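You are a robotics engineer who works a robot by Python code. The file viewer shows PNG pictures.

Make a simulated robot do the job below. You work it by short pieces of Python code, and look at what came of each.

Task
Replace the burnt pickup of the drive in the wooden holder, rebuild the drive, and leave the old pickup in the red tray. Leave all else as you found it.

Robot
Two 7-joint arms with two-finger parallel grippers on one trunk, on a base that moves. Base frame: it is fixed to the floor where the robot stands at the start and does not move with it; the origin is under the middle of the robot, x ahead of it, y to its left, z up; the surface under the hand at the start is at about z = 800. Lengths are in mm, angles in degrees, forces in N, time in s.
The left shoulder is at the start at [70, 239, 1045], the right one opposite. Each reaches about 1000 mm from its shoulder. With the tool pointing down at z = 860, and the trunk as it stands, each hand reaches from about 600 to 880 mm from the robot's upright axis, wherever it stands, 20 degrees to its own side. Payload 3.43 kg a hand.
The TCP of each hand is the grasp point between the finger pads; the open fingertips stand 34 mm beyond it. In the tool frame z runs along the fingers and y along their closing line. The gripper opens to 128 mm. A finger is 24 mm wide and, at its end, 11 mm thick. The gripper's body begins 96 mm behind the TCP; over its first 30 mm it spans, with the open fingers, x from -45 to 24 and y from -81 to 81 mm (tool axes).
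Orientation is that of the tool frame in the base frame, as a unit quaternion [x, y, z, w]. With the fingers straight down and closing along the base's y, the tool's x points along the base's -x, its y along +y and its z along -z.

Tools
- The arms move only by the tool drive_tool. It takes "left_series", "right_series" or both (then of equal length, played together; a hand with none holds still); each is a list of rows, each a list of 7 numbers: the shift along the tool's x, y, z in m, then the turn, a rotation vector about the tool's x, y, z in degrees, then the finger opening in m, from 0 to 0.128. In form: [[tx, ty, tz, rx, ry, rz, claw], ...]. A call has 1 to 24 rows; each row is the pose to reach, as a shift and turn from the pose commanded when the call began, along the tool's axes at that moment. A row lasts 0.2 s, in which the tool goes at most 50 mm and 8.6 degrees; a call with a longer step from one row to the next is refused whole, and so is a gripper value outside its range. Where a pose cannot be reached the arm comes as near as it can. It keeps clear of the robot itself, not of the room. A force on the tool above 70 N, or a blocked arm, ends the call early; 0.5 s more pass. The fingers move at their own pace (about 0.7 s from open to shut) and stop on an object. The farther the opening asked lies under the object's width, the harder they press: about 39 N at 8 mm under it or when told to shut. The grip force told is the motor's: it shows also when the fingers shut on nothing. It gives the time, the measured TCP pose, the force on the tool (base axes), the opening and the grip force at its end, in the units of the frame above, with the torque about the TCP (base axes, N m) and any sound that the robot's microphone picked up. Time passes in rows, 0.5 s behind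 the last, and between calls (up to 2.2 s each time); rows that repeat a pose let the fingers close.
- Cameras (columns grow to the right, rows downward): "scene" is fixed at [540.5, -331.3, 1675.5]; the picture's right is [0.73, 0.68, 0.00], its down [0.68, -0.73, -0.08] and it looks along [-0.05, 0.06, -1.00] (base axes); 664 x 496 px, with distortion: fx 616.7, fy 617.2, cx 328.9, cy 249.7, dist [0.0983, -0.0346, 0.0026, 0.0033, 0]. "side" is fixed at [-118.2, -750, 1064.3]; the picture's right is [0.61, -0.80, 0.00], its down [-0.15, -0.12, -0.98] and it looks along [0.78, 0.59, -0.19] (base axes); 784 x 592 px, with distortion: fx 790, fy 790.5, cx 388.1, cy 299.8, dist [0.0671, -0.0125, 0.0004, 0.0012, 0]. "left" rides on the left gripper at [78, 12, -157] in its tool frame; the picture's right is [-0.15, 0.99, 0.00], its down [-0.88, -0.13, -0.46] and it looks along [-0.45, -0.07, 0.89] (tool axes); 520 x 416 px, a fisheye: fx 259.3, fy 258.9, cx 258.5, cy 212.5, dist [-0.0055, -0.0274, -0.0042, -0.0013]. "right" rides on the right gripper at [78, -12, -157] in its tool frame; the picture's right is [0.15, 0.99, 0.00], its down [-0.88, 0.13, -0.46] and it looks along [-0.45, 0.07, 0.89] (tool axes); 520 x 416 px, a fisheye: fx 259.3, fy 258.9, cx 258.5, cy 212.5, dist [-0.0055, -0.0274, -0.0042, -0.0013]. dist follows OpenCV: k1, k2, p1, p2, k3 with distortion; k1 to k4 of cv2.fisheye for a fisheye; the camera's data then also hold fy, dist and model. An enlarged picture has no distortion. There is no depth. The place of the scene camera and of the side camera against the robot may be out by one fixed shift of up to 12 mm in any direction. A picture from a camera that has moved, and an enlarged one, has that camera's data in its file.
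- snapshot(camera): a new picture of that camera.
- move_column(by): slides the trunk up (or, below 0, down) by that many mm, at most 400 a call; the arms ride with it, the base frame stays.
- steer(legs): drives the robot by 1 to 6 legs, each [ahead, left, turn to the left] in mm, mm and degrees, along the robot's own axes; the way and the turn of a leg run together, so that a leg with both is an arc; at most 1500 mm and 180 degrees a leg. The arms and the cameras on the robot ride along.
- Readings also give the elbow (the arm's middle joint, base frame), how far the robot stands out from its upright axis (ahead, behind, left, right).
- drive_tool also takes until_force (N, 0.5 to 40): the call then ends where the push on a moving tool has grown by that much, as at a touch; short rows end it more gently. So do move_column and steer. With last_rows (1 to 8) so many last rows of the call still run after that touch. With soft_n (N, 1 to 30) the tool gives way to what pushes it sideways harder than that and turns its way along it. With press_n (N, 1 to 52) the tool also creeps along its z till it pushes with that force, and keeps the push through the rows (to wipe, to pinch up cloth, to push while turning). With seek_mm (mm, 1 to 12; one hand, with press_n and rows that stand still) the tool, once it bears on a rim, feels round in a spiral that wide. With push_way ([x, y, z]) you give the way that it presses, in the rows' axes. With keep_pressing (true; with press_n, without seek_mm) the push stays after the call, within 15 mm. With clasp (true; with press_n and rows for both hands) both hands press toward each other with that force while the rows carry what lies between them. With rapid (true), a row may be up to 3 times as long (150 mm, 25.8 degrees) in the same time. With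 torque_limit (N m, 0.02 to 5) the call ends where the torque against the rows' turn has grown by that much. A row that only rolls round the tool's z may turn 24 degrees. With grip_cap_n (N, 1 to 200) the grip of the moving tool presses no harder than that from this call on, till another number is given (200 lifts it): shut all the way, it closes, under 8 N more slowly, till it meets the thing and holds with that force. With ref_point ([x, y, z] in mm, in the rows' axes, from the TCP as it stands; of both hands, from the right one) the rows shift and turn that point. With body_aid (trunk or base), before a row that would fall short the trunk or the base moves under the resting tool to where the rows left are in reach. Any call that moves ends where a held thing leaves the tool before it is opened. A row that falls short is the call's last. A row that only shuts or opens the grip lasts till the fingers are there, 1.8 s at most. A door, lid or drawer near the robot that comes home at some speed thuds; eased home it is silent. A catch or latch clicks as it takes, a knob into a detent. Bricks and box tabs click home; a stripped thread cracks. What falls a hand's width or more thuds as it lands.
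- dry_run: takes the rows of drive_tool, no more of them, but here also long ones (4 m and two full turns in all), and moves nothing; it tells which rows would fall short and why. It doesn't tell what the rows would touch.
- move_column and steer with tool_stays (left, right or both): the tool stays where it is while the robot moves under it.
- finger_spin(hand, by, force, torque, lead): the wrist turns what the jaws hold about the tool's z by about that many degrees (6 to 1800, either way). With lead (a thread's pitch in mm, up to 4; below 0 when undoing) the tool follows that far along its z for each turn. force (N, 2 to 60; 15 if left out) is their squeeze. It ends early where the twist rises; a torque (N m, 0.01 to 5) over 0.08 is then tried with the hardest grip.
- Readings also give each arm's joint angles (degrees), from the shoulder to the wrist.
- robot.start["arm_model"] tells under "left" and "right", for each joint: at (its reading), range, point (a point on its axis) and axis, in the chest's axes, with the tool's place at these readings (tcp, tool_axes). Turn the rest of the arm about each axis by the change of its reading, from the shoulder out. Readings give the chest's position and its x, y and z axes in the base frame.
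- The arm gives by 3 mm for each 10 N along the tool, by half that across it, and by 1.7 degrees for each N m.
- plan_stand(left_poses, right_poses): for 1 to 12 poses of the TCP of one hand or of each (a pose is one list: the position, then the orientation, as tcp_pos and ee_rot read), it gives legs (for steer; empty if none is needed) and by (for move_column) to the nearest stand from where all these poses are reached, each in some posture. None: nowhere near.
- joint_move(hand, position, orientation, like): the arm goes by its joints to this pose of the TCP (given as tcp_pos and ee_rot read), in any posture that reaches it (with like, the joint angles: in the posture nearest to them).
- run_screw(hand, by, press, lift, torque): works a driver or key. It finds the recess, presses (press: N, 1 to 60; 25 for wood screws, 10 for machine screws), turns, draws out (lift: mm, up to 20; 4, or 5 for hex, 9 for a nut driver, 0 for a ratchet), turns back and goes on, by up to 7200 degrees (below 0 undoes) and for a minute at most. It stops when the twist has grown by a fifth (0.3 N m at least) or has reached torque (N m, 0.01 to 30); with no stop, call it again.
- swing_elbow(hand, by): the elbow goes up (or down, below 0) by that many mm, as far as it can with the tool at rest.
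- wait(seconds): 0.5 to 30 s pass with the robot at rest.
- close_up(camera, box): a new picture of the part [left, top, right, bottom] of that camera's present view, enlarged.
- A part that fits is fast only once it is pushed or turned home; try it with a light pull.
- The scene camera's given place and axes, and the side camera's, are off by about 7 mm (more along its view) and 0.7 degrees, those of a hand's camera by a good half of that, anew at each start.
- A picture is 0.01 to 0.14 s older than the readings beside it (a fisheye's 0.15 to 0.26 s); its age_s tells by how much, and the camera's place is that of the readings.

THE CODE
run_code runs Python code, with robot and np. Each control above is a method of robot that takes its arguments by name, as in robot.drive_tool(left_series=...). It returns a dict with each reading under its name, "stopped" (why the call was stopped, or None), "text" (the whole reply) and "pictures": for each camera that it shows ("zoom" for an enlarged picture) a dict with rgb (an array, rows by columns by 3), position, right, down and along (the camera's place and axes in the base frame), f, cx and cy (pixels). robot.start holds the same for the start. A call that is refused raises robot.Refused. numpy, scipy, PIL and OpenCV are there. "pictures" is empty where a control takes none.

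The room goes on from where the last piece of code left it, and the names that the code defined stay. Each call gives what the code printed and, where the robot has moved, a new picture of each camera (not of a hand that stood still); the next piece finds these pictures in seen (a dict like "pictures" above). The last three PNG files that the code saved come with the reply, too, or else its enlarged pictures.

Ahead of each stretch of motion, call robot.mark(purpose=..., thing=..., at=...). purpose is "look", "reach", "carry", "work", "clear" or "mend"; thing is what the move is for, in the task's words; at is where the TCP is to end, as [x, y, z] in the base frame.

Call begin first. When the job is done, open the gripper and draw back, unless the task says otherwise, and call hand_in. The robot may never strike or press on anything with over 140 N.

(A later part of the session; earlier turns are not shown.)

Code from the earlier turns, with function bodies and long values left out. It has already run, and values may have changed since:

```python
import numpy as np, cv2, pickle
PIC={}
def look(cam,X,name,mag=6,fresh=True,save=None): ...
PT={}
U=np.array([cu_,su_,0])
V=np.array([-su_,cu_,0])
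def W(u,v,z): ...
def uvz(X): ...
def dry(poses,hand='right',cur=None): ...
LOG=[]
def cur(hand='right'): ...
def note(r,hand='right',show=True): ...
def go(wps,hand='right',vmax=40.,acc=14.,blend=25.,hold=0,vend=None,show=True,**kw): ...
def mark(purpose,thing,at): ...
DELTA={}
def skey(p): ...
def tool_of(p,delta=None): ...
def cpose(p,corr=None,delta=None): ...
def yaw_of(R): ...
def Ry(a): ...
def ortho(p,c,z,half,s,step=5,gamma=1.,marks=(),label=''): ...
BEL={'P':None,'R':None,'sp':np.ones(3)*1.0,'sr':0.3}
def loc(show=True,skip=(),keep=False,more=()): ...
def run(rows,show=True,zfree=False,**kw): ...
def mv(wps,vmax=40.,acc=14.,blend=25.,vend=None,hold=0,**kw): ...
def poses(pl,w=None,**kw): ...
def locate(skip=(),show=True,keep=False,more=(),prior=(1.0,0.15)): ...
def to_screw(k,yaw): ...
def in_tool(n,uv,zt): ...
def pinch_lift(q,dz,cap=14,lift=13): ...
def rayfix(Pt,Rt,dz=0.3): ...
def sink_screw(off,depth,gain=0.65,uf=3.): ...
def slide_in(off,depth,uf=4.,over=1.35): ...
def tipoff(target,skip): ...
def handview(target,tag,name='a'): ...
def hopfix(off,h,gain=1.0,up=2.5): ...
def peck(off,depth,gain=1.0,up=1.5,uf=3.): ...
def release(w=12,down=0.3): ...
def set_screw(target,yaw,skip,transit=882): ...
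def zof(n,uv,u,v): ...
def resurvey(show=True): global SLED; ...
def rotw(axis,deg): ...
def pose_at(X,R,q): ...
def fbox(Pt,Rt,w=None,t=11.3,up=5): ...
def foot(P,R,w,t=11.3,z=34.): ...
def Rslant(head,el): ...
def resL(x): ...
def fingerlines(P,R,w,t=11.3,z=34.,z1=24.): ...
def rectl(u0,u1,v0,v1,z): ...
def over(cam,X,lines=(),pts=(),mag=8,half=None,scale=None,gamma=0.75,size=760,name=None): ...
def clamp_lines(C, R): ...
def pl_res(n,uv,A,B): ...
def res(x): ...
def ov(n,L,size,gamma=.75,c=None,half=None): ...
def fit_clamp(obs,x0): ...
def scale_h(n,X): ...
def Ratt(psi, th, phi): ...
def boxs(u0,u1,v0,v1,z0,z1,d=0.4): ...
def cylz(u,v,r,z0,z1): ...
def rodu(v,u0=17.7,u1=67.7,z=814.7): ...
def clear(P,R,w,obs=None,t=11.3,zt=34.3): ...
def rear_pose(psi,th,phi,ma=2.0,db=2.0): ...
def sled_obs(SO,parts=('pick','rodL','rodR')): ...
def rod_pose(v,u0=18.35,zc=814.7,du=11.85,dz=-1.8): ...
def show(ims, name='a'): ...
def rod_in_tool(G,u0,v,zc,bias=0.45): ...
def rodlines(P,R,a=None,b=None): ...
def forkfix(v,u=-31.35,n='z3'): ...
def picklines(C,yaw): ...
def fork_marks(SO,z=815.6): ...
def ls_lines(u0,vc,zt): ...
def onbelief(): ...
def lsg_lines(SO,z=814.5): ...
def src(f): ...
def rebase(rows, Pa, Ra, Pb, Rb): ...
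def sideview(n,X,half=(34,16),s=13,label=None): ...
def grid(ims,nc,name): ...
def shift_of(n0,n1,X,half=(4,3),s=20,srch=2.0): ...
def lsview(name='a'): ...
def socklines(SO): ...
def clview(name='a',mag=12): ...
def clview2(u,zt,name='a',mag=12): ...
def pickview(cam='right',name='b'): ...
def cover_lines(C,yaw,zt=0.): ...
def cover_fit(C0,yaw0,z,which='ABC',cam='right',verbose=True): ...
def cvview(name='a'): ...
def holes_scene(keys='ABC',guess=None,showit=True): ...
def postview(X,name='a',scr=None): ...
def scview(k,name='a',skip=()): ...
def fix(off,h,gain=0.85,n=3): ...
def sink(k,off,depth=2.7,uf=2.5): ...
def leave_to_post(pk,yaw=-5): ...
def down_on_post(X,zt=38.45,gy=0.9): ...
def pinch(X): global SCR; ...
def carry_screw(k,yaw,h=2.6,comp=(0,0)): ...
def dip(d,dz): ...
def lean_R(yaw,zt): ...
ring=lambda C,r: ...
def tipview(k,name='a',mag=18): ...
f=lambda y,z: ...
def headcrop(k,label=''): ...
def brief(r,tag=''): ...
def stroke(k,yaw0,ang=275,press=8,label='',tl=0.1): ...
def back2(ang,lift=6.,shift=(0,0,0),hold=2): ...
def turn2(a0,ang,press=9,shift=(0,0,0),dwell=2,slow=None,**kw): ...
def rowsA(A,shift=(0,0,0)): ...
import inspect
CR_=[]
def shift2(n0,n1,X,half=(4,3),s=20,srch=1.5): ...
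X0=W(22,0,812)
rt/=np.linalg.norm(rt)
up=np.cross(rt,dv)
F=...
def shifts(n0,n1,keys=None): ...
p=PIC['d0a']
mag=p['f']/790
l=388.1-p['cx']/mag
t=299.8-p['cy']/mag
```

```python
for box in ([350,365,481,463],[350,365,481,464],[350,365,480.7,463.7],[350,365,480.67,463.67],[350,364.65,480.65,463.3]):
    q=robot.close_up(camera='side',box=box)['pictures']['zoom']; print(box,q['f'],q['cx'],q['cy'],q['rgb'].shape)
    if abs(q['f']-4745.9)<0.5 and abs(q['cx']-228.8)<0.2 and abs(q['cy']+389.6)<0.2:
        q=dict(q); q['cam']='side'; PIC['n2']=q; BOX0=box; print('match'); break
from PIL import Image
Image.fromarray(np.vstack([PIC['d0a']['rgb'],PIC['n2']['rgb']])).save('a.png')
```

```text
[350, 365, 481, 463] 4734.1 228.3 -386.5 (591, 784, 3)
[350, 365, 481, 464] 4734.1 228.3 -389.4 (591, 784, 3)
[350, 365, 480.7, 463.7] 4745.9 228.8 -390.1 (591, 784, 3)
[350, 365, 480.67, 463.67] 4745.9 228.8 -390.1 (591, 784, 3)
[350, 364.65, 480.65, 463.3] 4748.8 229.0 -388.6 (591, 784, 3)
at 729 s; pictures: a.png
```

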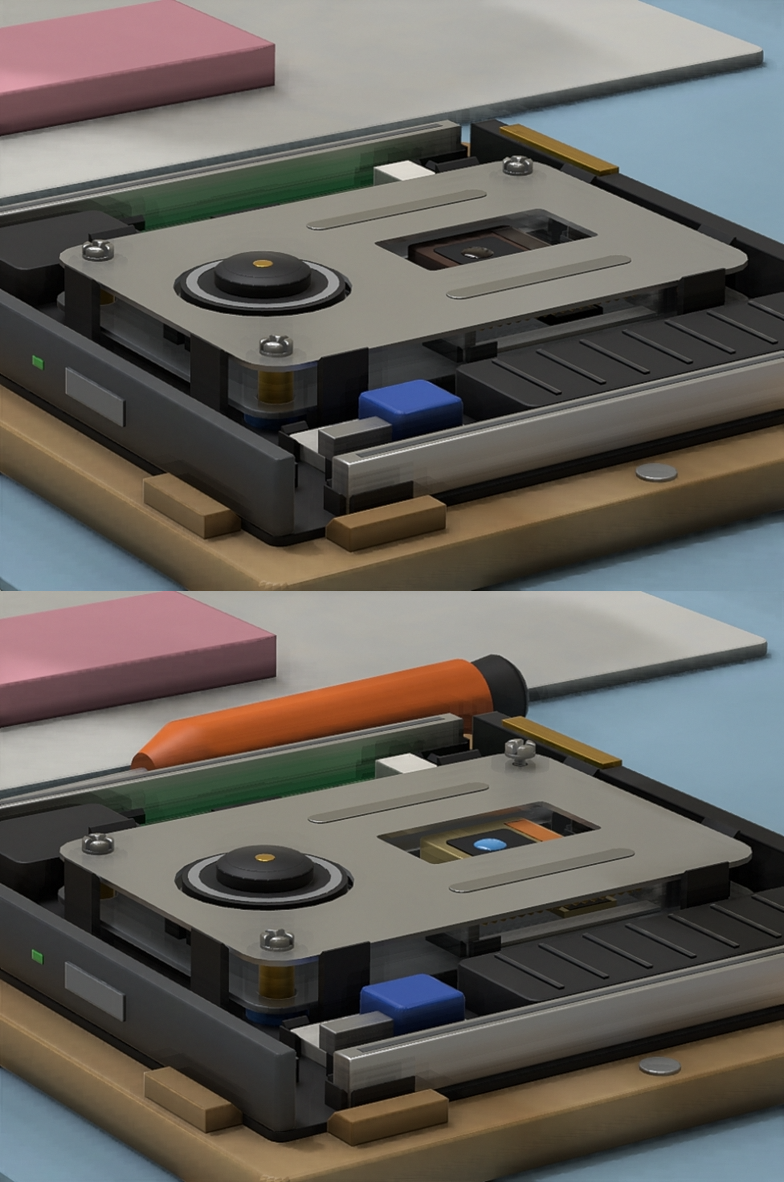

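```python
BOX0=[350,364.9,480.7,463.6]
q=robot.close_up(camera='side',box=BOX0)['pictures']['zoom']; print(q['f'],q['cx'],q['cy']); q=dict(q); q['cam']='side'; PIC['n2']=q
def pshift(a,b,x,y,hw=16,hh=12):
    g=lambda im:cv2.cvtColor(im,cv2.COLOR_RGB2GRAY).astype(np.float32)
    hp=lambda im:cv2.GaussianBlur(im,(0,0),0.9)-cv2.GaussianBlur(im,(0,0),3.5)
    A=hp(np.log(g(a)+25)); B=hp(np.log(g(b)+25)); S=8
    T=cv2.resize(A[y-hh:y+hh,x-hw:x+hw],None,fx=S,fy=S,interpolation=cv2.INTER_CUBIC)
    I=cv2.resize(B[y-hh-5:y+hh+5,x-hw-5:x+hw+5],None,fx=S,fy=S,interpolation=cv2.INTER_CUBIC)
    m=cv2.matchTemplate(I,T,cv2.TM_CCOEFF_NORMED); j,i=np.unravel_index(m.argmax(),m.shape)
    return (i/S-5)/6.4,-(j/S-5)/6.4,m.max()
FP={'H cleat':(200,510),'H pin':(656,472),'H cleat2':(425,505),'B led':(37,362),'B btn':(120,410),'B corner':(285,462),'B railclip':(335,490),'B solclip':(292,432),'B ribbed':(470,372),'B ribbed2':(600,360),'B gold':(605,167),'B tab':(360,357),'B tab2':(715,275),'B tab3':(205,345),'B block':(120,215),'B wallL':(480,128),
 'railR':(350,462),'railL':(448,128),'pcb':(395,170),'solenoid':(400,395),'plunger':(335,435),'spindle':(262,264),'spindle rim':(190,285),'cover rib':(460,295),'cover rib2':(475,194),'cover rib3':(318,224),'cover corner':(738,258),'cover cB':(68,256),'bossA':(275,395),'deck':(255,408),'damper':(265,425),'sledclip':(470,345)}
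a=PIC['d0a']['rgb']
print(' '*14,'  '.join('%-17s'%n for n in ['d43','d50','n2']))
for k,(x,y) in FP.items():
    print('%-13s'%k,'  '.join('%5.2f %5.2f (%.2f)'%pshift(a,PIC[n]['rgb'],x,y) for n in ['d43','d50','n2']))
```

```text
4745.9 228.8 -389.6
               d43                d50                n2               
H cleat        0.02 -0.02 (1.00)   0.02 -0.04 (0.99)   0.00 -0.02 (0.99)
H pin          0.00 -0.00 (1.00)   0.06 -0.06 (0.95)   0.02 -0.02 (0.99)
H cleat2      -0.06 -0.00 (0.91)  -0.02 -0.02 (0.98)   0.04 -0.04 (0.97)
B led         -0.51  0.04 (0.99)  -0.21 -0.12 (0.97)  -0.08 -0.20 (0.98)
B btn         -0.55  0.06 (1.00)  -0.21 -0.12 (0.99)  -0.10 -0.20 (1.00)
B corner      -0.55  0.04 (0.99)  -0.20 -0.12 (0.98)  -0.06 -0.23 (0.99)
B railclip    -0.53  0.02 (0.98)  -0.18 -0.12 (0.96)  -0.06 -0.20 (0.97)
B solclip     -0.53  0.04 (0.99)  -0.20 -0.10 (0.99)  -0.08 -0.20 (0.99)
B ribbed      -0.51  0.04 (0.93)  -0.27  0.62 (0.26)   0.00 -0.21 (0.96)
B ribbed2      0.49 -0.45 (0.99)   0.61 -0.47 (0.99)   0.49 -0.45 (0.99)
B gold        -0.41 -0.00 (0.99)  -0.23 -0.08 (0.99)  -0.02 -0.16 (0.99)
B tab         -0.53 -0.04 (0.86)  -0.23 -0.14 (0.85)  -0.06 -0.20 (1.00)
B tab2        -0.78 -0.18 (0.54)  -0.78 -0.25 (0.62)  -0.02 -0.16 (0.99)
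B tab3        -0.39 -0.27 (0.75)  -0.16 -0.37 (0.75)  -0.06 -0.16 (0.99)
B block       -0.43  0.02 (0.99)  -0.25 -0.08 (0.98)  -0.06 -0.18 (0.96)
B wallL       -0.39 -0.00 (0.99)   0.78  0.78 (0.19)   0.10 -0.29 (0.50)
railR         -0.55  0.04 (0.99)  -0.21 -0.14 (0.99)  -0.06 -0.21 (0.99)
railL         -0.39 -0.00 (0.99)   0.55  0.21 (0.19)   0.02 -0.25 (0.76)
pcb           -0.41  0.02 (0.97)  -0.78 -0.12 (0.39)  -0.04 -0.16 (1.00)
solenoid      -0.08  0.23 (0.79)  -0.78  0.27 (0.46)  -0.06 -0.20 (0.99)
plunger       -0.51  0.04 (0.99)  -0.21 -0.12 (0.99)  -0.10 -0.21 (0.99)
spindle       -0.66  0.08 (0.94)  -0.59 -0.08 (0.95)   0.12 -0.25 (0.99)
spindle rim   -0.62  0.06 (0.82)  -0.53 -0.10 (0.81)   0.08 -0.23 (0.99)
cover rib     -0.78  0.78 (0.19)  -0.78 -0.35 (0.14)   0.06 -0.16 (0.98)
cover rib2     0.78 -0.57 (0.62)   0.70  0.04 (0.11)  -0.02 -0.12 (1.00)
cover rib3    -0.78 -0.31 (0.15)  -0.78 -0.45 (0.16)  -0.02 -0.14 (0.98)
cover corner   0.53 -0.29 (0.29)  -0.43 -0.21 (0.17)   0.04 -0.10 (0.99)
cover cB       0.78  0.55 (0.20)   0.16 -0.78 (0.18)  -0.04 -0.20 (0.98)
bossA         -0.62  0.02 (0.81)  -0.29 -0.14 (0.79)   0.00 -0.31 (0.91)
deck          -0.74  0.08 (0.90)  -0.55 -0.08 (0.88)   0.06 -0.27 (0.98)
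damper        -0.57  0.06 (0.95)  -0.23 -0.12 (0.90)  -0.04 -0.25 (0.92)
sledclip      -0.68  0.04 (0.93)   0.10 -0.59 (0.19)   0.16 -0.27 (0.97)
at 729 s; pictures: 2956_zoom.png
```

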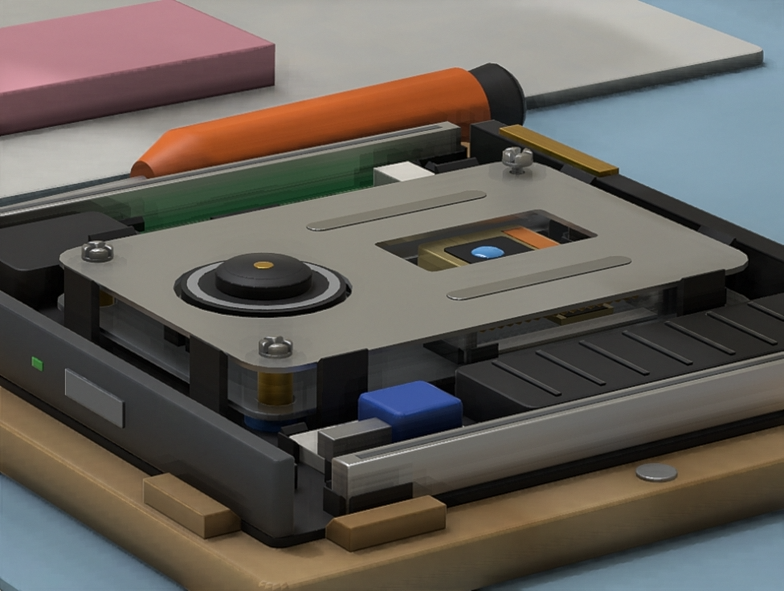

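```python
b7=CR_[-1]
ims=[b7]+[headcrop(k,k+' now') for k in ['sB','sA','sC']]
show(ims,'a')
X=W(45,0,816); look('side',X,'n3',12)
show([sideview('n3',X,(32,16),28,label='now')],'b')
X=W(42,-22,813); look('side',X,'n4',12)
grid([sideview('d0a',X,(32,12),28,label='found'),sideview('n4',X,(32,12),28,label='now')],1,'c')
```

```text
at 729 s; pictures: a.png, b.png, c.png
```

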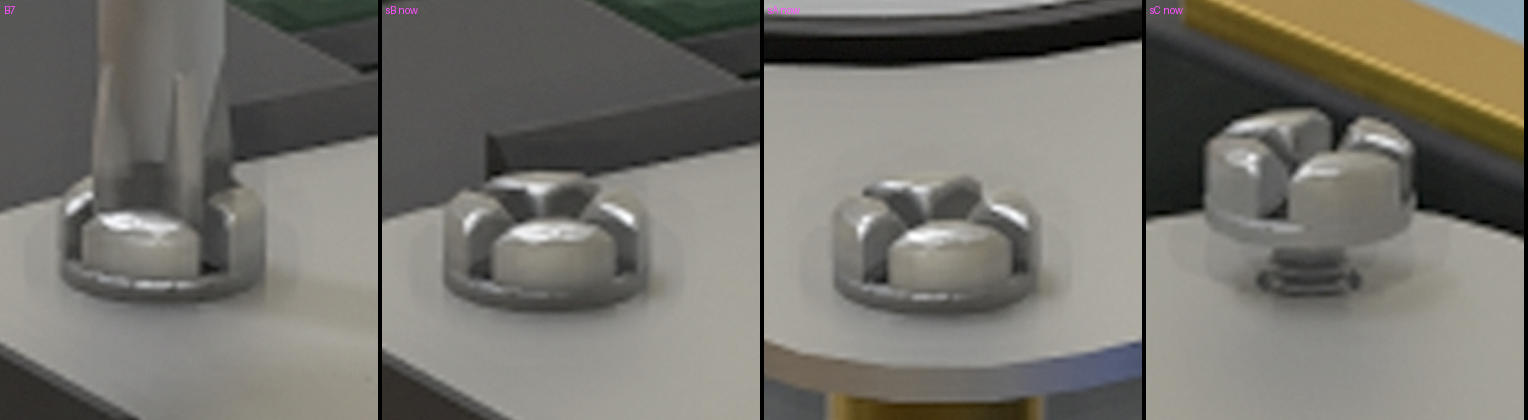

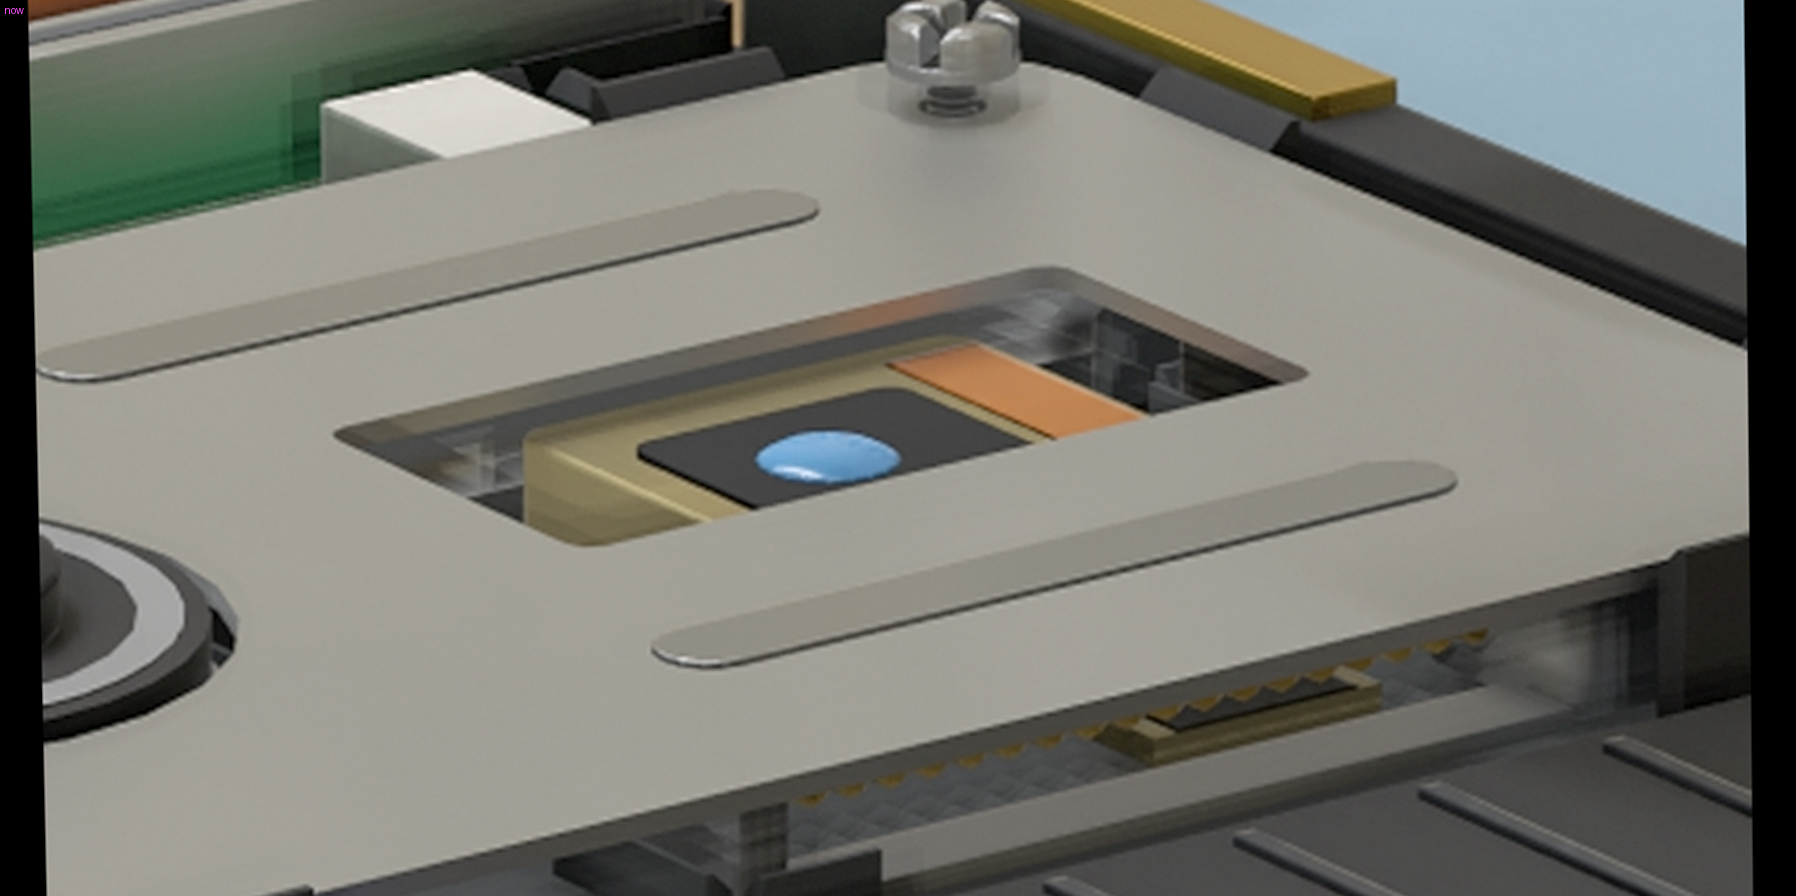

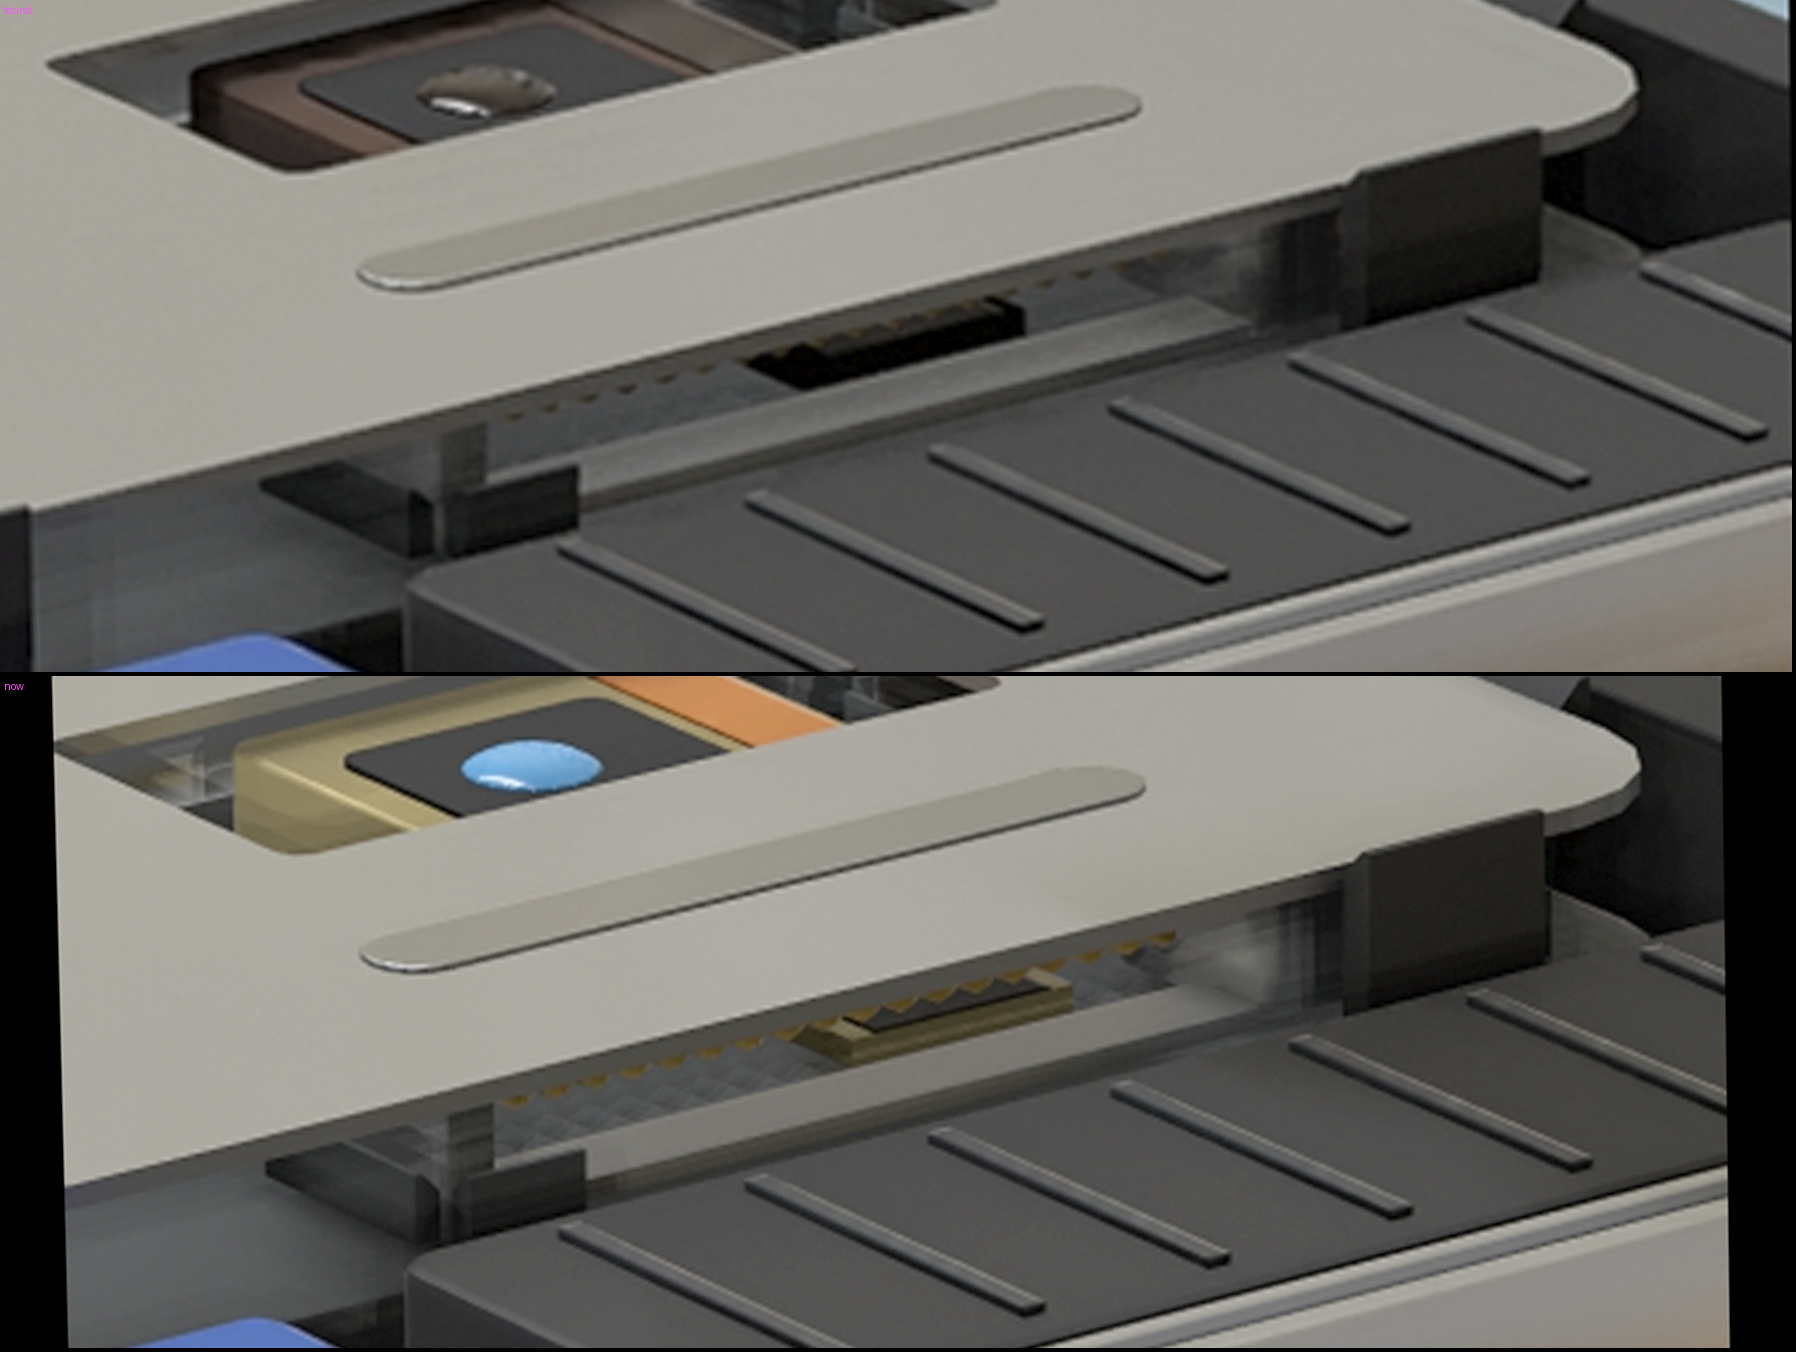

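```python
P,R=cur(); BEL.update(P=P+[0,0,0.5],R=R.copy(),sp=np.array([1.,1.,1.]),sr=0.4); loc(skip=('pinL',))
look('scene',W(70,88,810),'m4',6); look('right',W(60,88,810),'m5',3.6)
ims=[ortho(PIC['m4'],W(60,85,0),809.8,62,7.5,step=10,label='scene z809.8'),ortho(PIC['m5'],W(60,85,0),809.8,62,7.5,step=10,label='hand z809.8')]
show(ims,'a')
for j in robot.start['arm_model']['right']['joints'] if 'joints' in robot.start['arm_model']['right'] else robot.start['arm_model']['right'].items(): print(j)
```

```text
located [ 63.55  21.15 920.5 ] lean(u,v) [-0.54  0.85] yaw -90.87 delta [-0.26 -1.34 -0.74 -0.   -0.15  0.01] w2:0.25 w3:0.54 con:0.76
  vs belief [-0.02 -1.53 -0.1 ] [-0.05  0.06  0.1 ]
('at', [28.18, 117.66, -19.24, 136.16, -64.93, 80.47, -147.33])
('range', [[-66.0, 170.0], [-23.0, 147.0], [-147.0, 147.0], [2.0, 144.0], [-164.0, 164.0], [-115.0, 115.0], [-172.0, 172.0]])
('point', [[67.0, -161.1, 0.9], [67.0, -237.2, 1.1], [38.7, -350.9, 53.8], [4.2, -621.3, 183.2], [111.5, -587.5, 179.4], [301.6, -465.6, 142.0], [301.9, -465.8, 87.0]])
('axis', [[0.0, -1.0, 0.0021], [-0.8801, -0.001, -0.4747], [-0.2204, -0.8848, 0.4105], [-0.1071, 0.4402, 0.8915], [0.8306, 0.5325, -0.1632], [-0.5404, 0.8414, -0.005], [0.0047, -0.003, -1.0]])
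('slides', [False, False, False, False, False, False, False])
('tcp', [302.8, -466.3, -94.0])
('tool_axes', [[-1.0, -0.0007, -0.0047], [-0.0007, 1.0, -0.003], [0.0047, -0.003, -1.0]])
at 729 s; pictures: a.png
```

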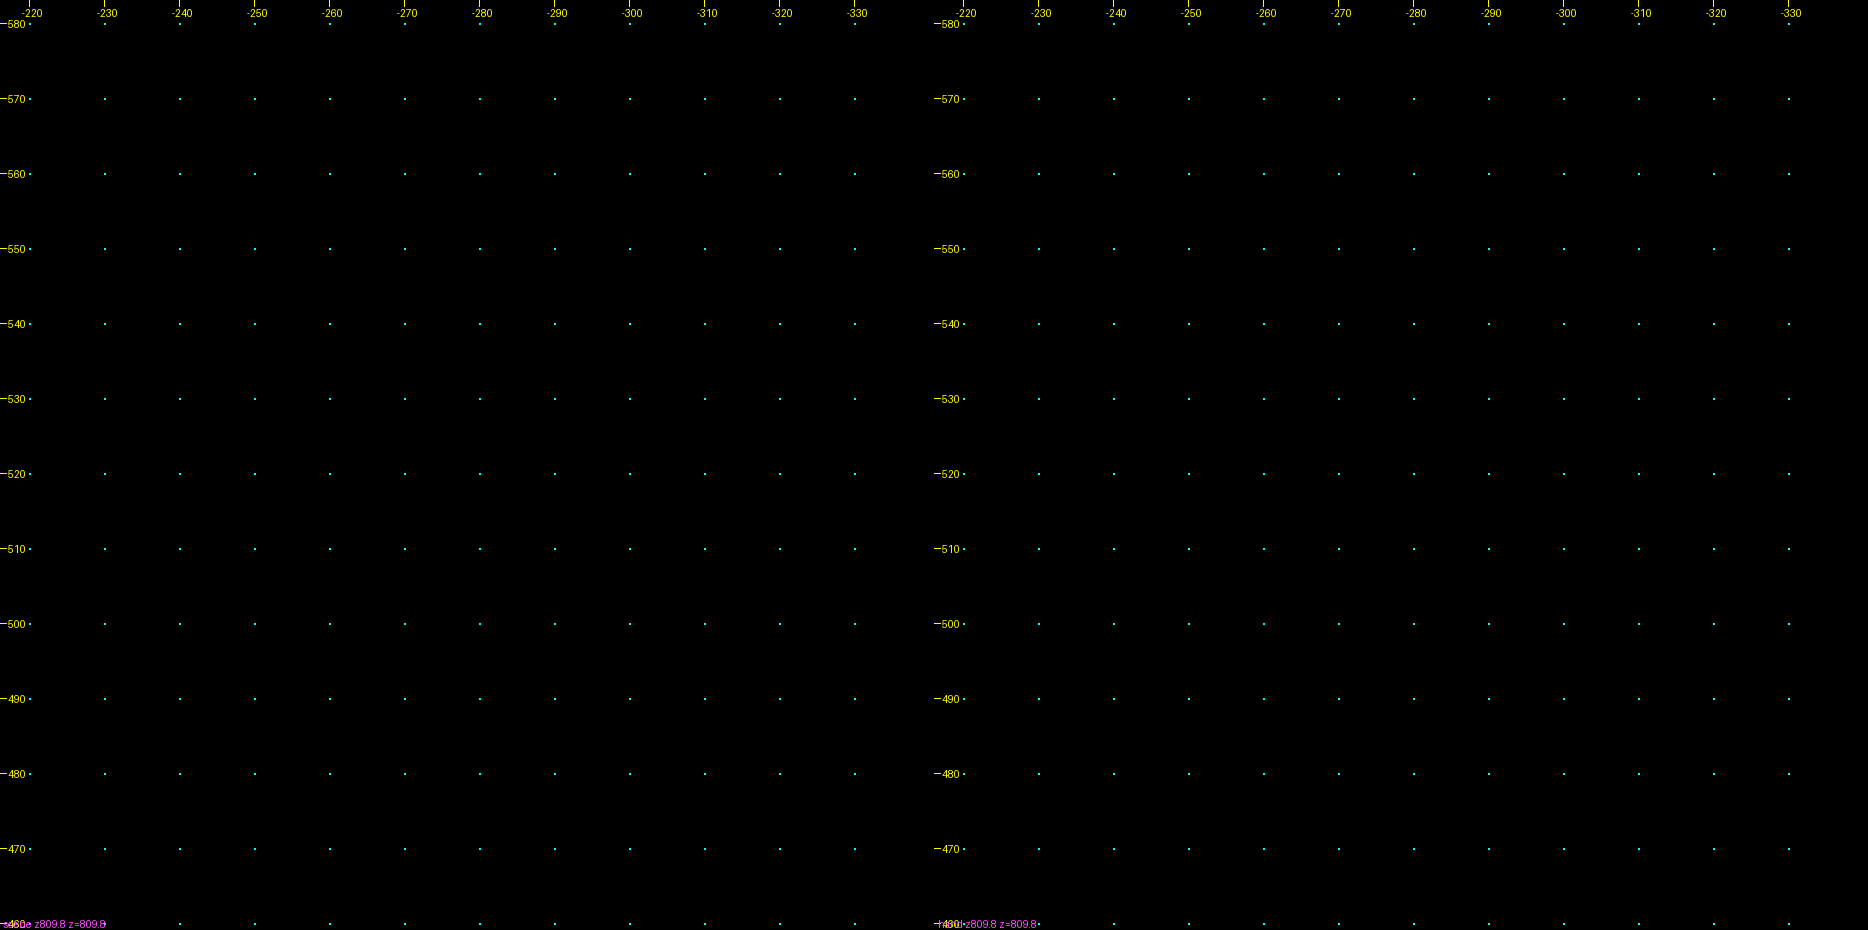

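```python
ims=[ortho(PIC['m4'],(55,85),809.8,66,7,step=10,label='scene z809.8'),ortho(PIC['m5'],(55,85),809.8,66,7,step=10,label='hand z809.8')]
show(ims,'a')
```

```text
at 729 s; pictures: a.png
```

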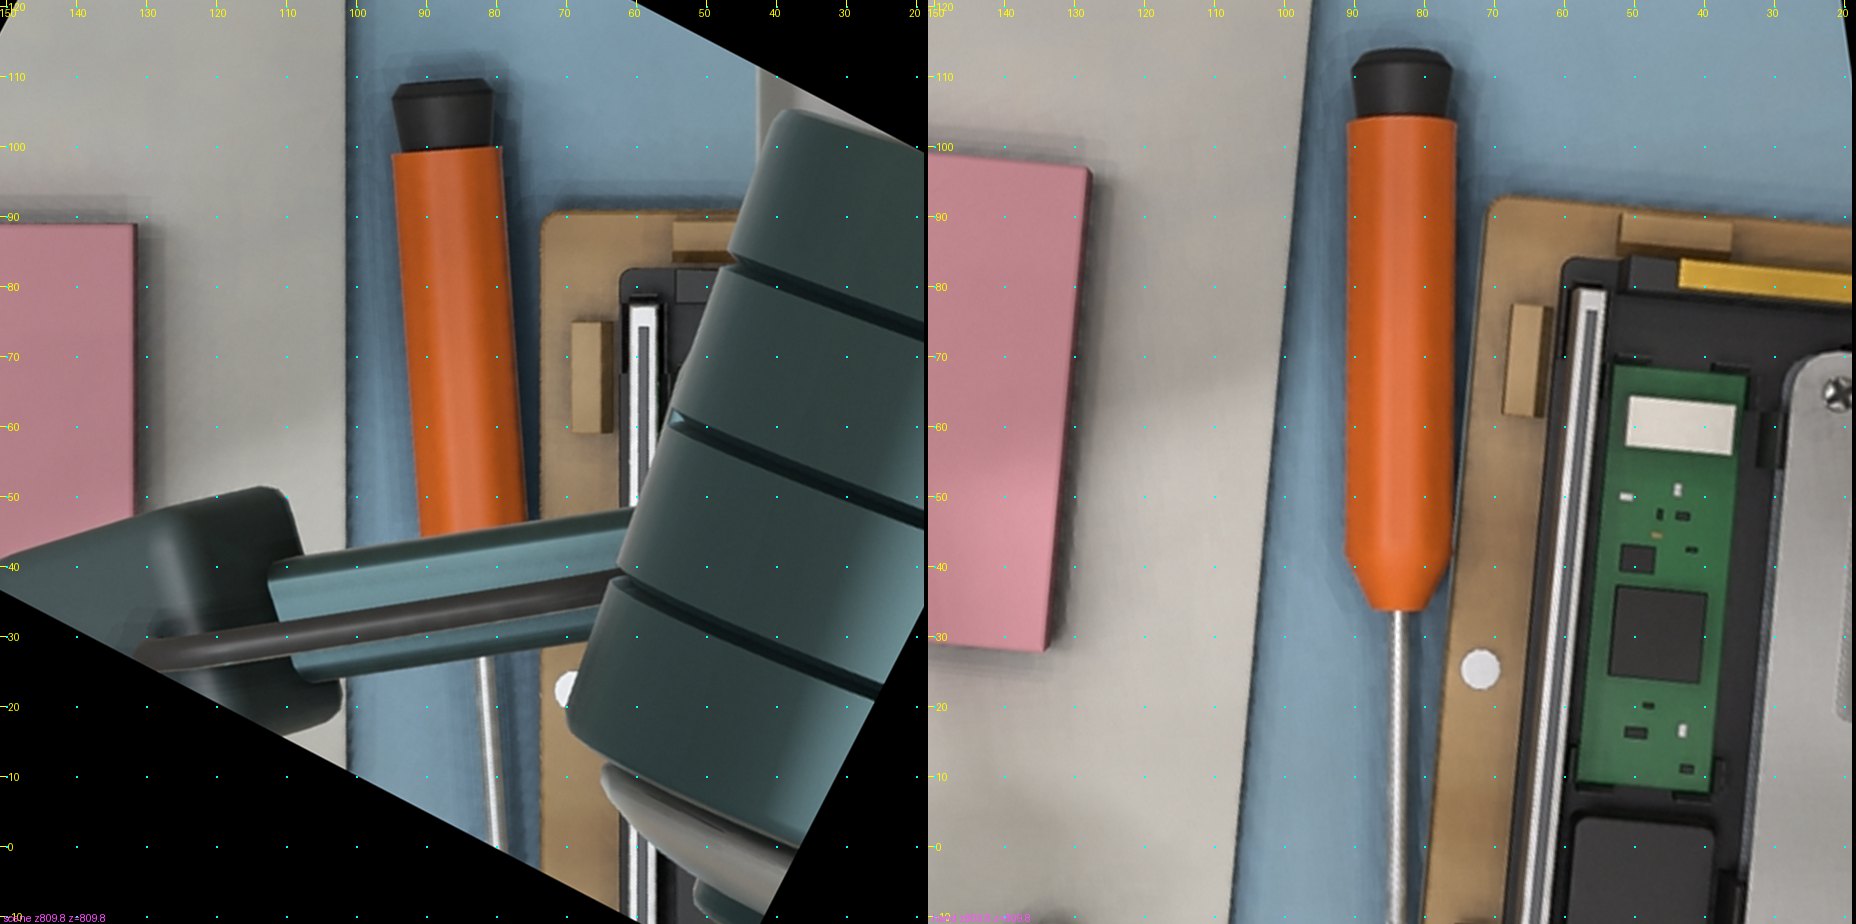

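```python
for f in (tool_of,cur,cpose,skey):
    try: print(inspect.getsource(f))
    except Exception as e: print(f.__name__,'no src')
p=PIC['m5']; print(tool_of(p,delta=np.zeros(6))); Pn,Rn=tool_of(p,delta=np.zeros(6)); print(uvz(Pn),yaw_of(Rn))
BEL.update(P=Pn.copy(),R=Rn.copy(),sp=np.array([1.5,1.5,1.5]),sr=1.0); loc()
print(cur())
```

```text
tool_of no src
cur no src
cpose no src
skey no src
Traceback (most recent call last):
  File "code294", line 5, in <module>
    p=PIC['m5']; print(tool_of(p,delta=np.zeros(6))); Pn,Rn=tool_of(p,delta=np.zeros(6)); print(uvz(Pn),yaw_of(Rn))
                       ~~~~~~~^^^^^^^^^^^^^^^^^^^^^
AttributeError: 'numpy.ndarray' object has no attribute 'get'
at 729 s; pictures: none, as the robot has not moved
```

```python
p=PIC['m5']; print(tool_of(p,delta={})); Pn,Rn=tool_of(p,delta={}); print(uvz(Pn),yaw_of(Rn),Rn[:,2])
print(cur(), uvz(cur()[0]))
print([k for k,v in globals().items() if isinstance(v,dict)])
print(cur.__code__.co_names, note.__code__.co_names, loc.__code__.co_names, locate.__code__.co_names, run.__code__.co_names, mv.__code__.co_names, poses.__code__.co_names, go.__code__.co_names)
```

```text
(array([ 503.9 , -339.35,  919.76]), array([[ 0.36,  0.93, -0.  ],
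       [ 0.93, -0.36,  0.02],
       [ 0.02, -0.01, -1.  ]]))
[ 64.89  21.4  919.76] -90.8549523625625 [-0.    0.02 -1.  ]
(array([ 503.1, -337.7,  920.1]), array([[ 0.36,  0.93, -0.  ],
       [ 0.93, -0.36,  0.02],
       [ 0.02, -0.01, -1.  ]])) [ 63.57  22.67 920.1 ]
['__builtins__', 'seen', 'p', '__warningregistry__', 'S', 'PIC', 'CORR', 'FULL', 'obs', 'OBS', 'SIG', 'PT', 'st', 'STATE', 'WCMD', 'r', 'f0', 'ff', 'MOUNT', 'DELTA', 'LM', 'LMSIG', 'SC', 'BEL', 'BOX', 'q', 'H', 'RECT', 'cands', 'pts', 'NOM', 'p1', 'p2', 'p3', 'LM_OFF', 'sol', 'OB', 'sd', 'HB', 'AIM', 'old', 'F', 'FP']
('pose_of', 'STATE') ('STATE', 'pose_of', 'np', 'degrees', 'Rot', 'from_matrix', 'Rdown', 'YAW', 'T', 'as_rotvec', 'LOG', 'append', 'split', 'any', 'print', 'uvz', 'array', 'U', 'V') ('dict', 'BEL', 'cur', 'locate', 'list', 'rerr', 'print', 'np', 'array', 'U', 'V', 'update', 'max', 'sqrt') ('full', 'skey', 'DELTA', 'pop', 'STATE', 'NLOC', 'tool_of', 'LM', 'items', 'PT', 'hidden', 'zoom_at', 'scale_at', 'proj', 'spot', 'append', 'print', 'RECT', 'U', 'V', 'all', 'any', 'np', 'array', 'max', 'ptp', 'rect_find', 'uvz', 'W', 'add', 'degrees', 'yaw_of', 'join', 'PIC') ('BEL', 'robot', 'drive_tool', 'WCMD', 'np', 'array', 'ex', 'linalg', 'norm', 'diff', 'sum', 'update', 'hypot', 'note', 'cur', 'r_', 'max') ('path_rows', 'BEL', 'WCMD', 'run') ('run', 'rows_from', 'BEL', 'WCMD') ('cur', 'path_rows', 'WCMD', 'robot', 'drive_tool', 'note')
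at 729 s; pictures: none, as the robot has not moved
```

```python
DELTA.pop(skey(PIC['m5']),None)
BEL.update(P=Pn.copy(),R=Rn.copy(),sp=np.array([1.5,1.5,1.5]),sr=0.6)
def Rtilt(yaw,th):
    R0=Ry(yaw); c,s=np.cos(np.radians(th)),np.sin(np.radians(th))
    x0,y0,z0=R0.T
    return np.column_stack([c*x0-s*z0,y0,c*z0+s*x0])
TH=25.
def pick_pose(v100,ang,uK=101.0,zK=803.9,th=TH):
    R=Rtilt(ang,th); K=W(uK,v100+(uK-100)*np.tan(np.radians(ang)),zK)
    return K-R@np.array([-12,0,34.]),R
Pk,Rk=pick_pose(87.2,4.3); print(uvz(Pk),Rk[:,2],Rk[:,0])
axis0=W(100,87.2,809.4); dvec=-(U*np.cos(np.radians(4.3))+V*np.sin(np.radians(4.3)))
tipw=axis0+dvec*(131.2-9.6); DT=Rk.T@(tipw-Pk); DD=Rk.T@dvec; print('tip in tool',DT,DD)
print(dry([(Pk+[0,0,16],Rk),(Pk,Rk)]))
for hd in (0,-25,-45):
    Rs=Rtilt(hd,TH-90); Ps=np.r_[PT['hole'][:2],842]-Rs@DT
    print(hd,Rs@DD,uvz(Ps)); print(dry([(Pk+[0,0,16],Rk),(Pk+[0,0,120],Rk),(Ps+[0,0,10],Rs),(Ps-[0,0,40],Rs)]))
```

```text
[104.48  87.54 839.79] [-0.41  0.12 -0.91] [-0.87  0.25  0.42]
tip in tool [101.44  -0.    80.83] [ 0.91 -0.    0.42]
every row is in reach
None
0 [-0. -0. -1.] [ 116.33 -271.63  968.1 ]
every row is in reach
None
-25 [-0. -0. -1.] [ 119.18 -258.79  968.1 ]
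every row is in reach
None
-45 [-0. -0. -1.] [ 125.23 -250.14  968.1 ]
every row is in reach
None
at 729 s; pictures: scene, side
```

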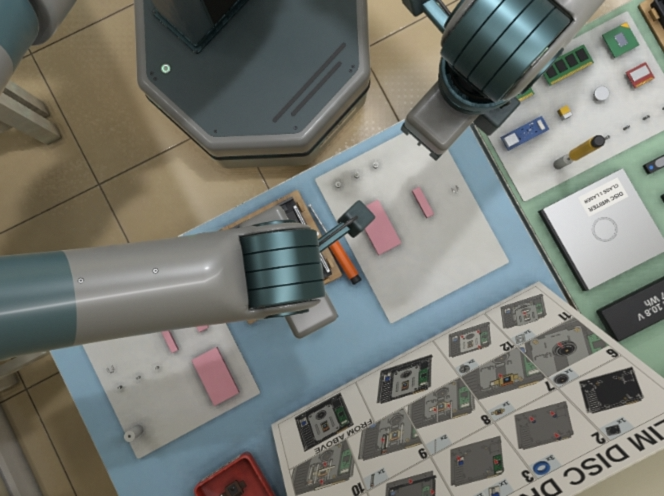

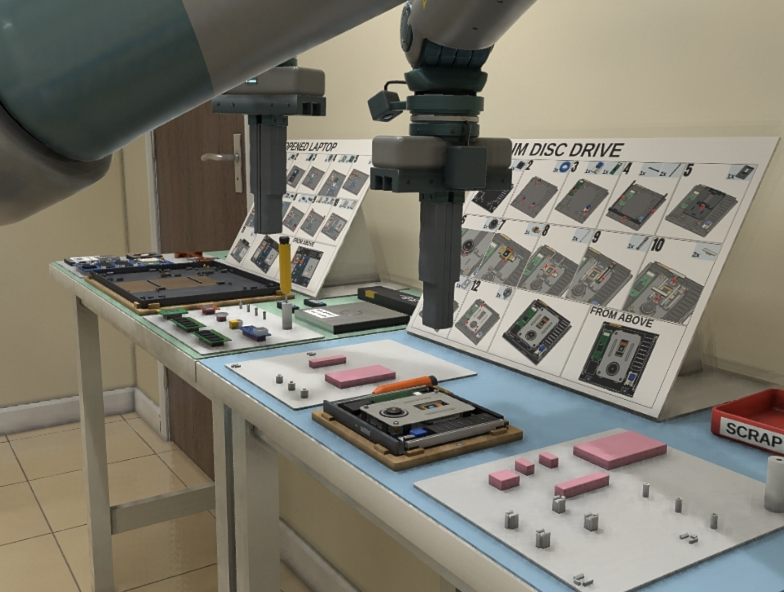

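```python
Ph=Pk+[0,0,19]
mark('mend','fallen screwdriver',Pk)
Pm=Ph+[0,0,32]-U*6-V*8
r=mv([(Pm,Rtilt(-8,21),22),(Ph,Rk,22)],vmax=30,acc=10,hold=2)
print(r['text'].split('chest axes')[1])
loc()
L=fingerlines(BEL['P'],BEL['R'],r['right_grip_width'])
look('side',W(97,87,815),'sv1',9); look('right',W(90,87,810),'sv2',6); look('scene',W(70,88,810),'m4',6)
show([ov('sv1',L,900),ov('sv2',L,800)],'a')
show([ortho(PIC['m4'],(65,85),809.4,56,8,step=10,label='scene'),ortho(PIC['sv2'],(65,85),809.4,56,8,step=10,label='hand')],'b')
```

```text
t734.9 P [ 564.1 -290.4  860. ] uvz [104.56  88.08 860.  ] rot(u,v,z) [-1.12 24.8   4.17] w 20.9 gf 0.1 F [-0.5, -0.4, 0.1] T [0.01, -0.03, 0.02] | stop: None ["right joints allow a turn about the tool's z of: [310.0, -40.0]"]
: [[1.0, 0.0, -0.0045], [0.0, 1.0, 0.0015], [0.0045, -0.0015, 1.0]]
  located [105.44  88.42 860.69] lean(u,v) [-24.15  -2.  ] yaw 4.24 delta [-1.84 -0.46 -2.09  0.05  0.21  0.06] pinR:0.50 w1:0.42 w2:0.34 w3:0.35 pinL:0.40 spin:0.36 con:0.37 f2:0.15 f1:0.20
  vs belief [0.96 0.89 1.9 ] [-0.23  0.   -0.06]
at 735 s; pictures: scene, right, side, a.png, b.png
```

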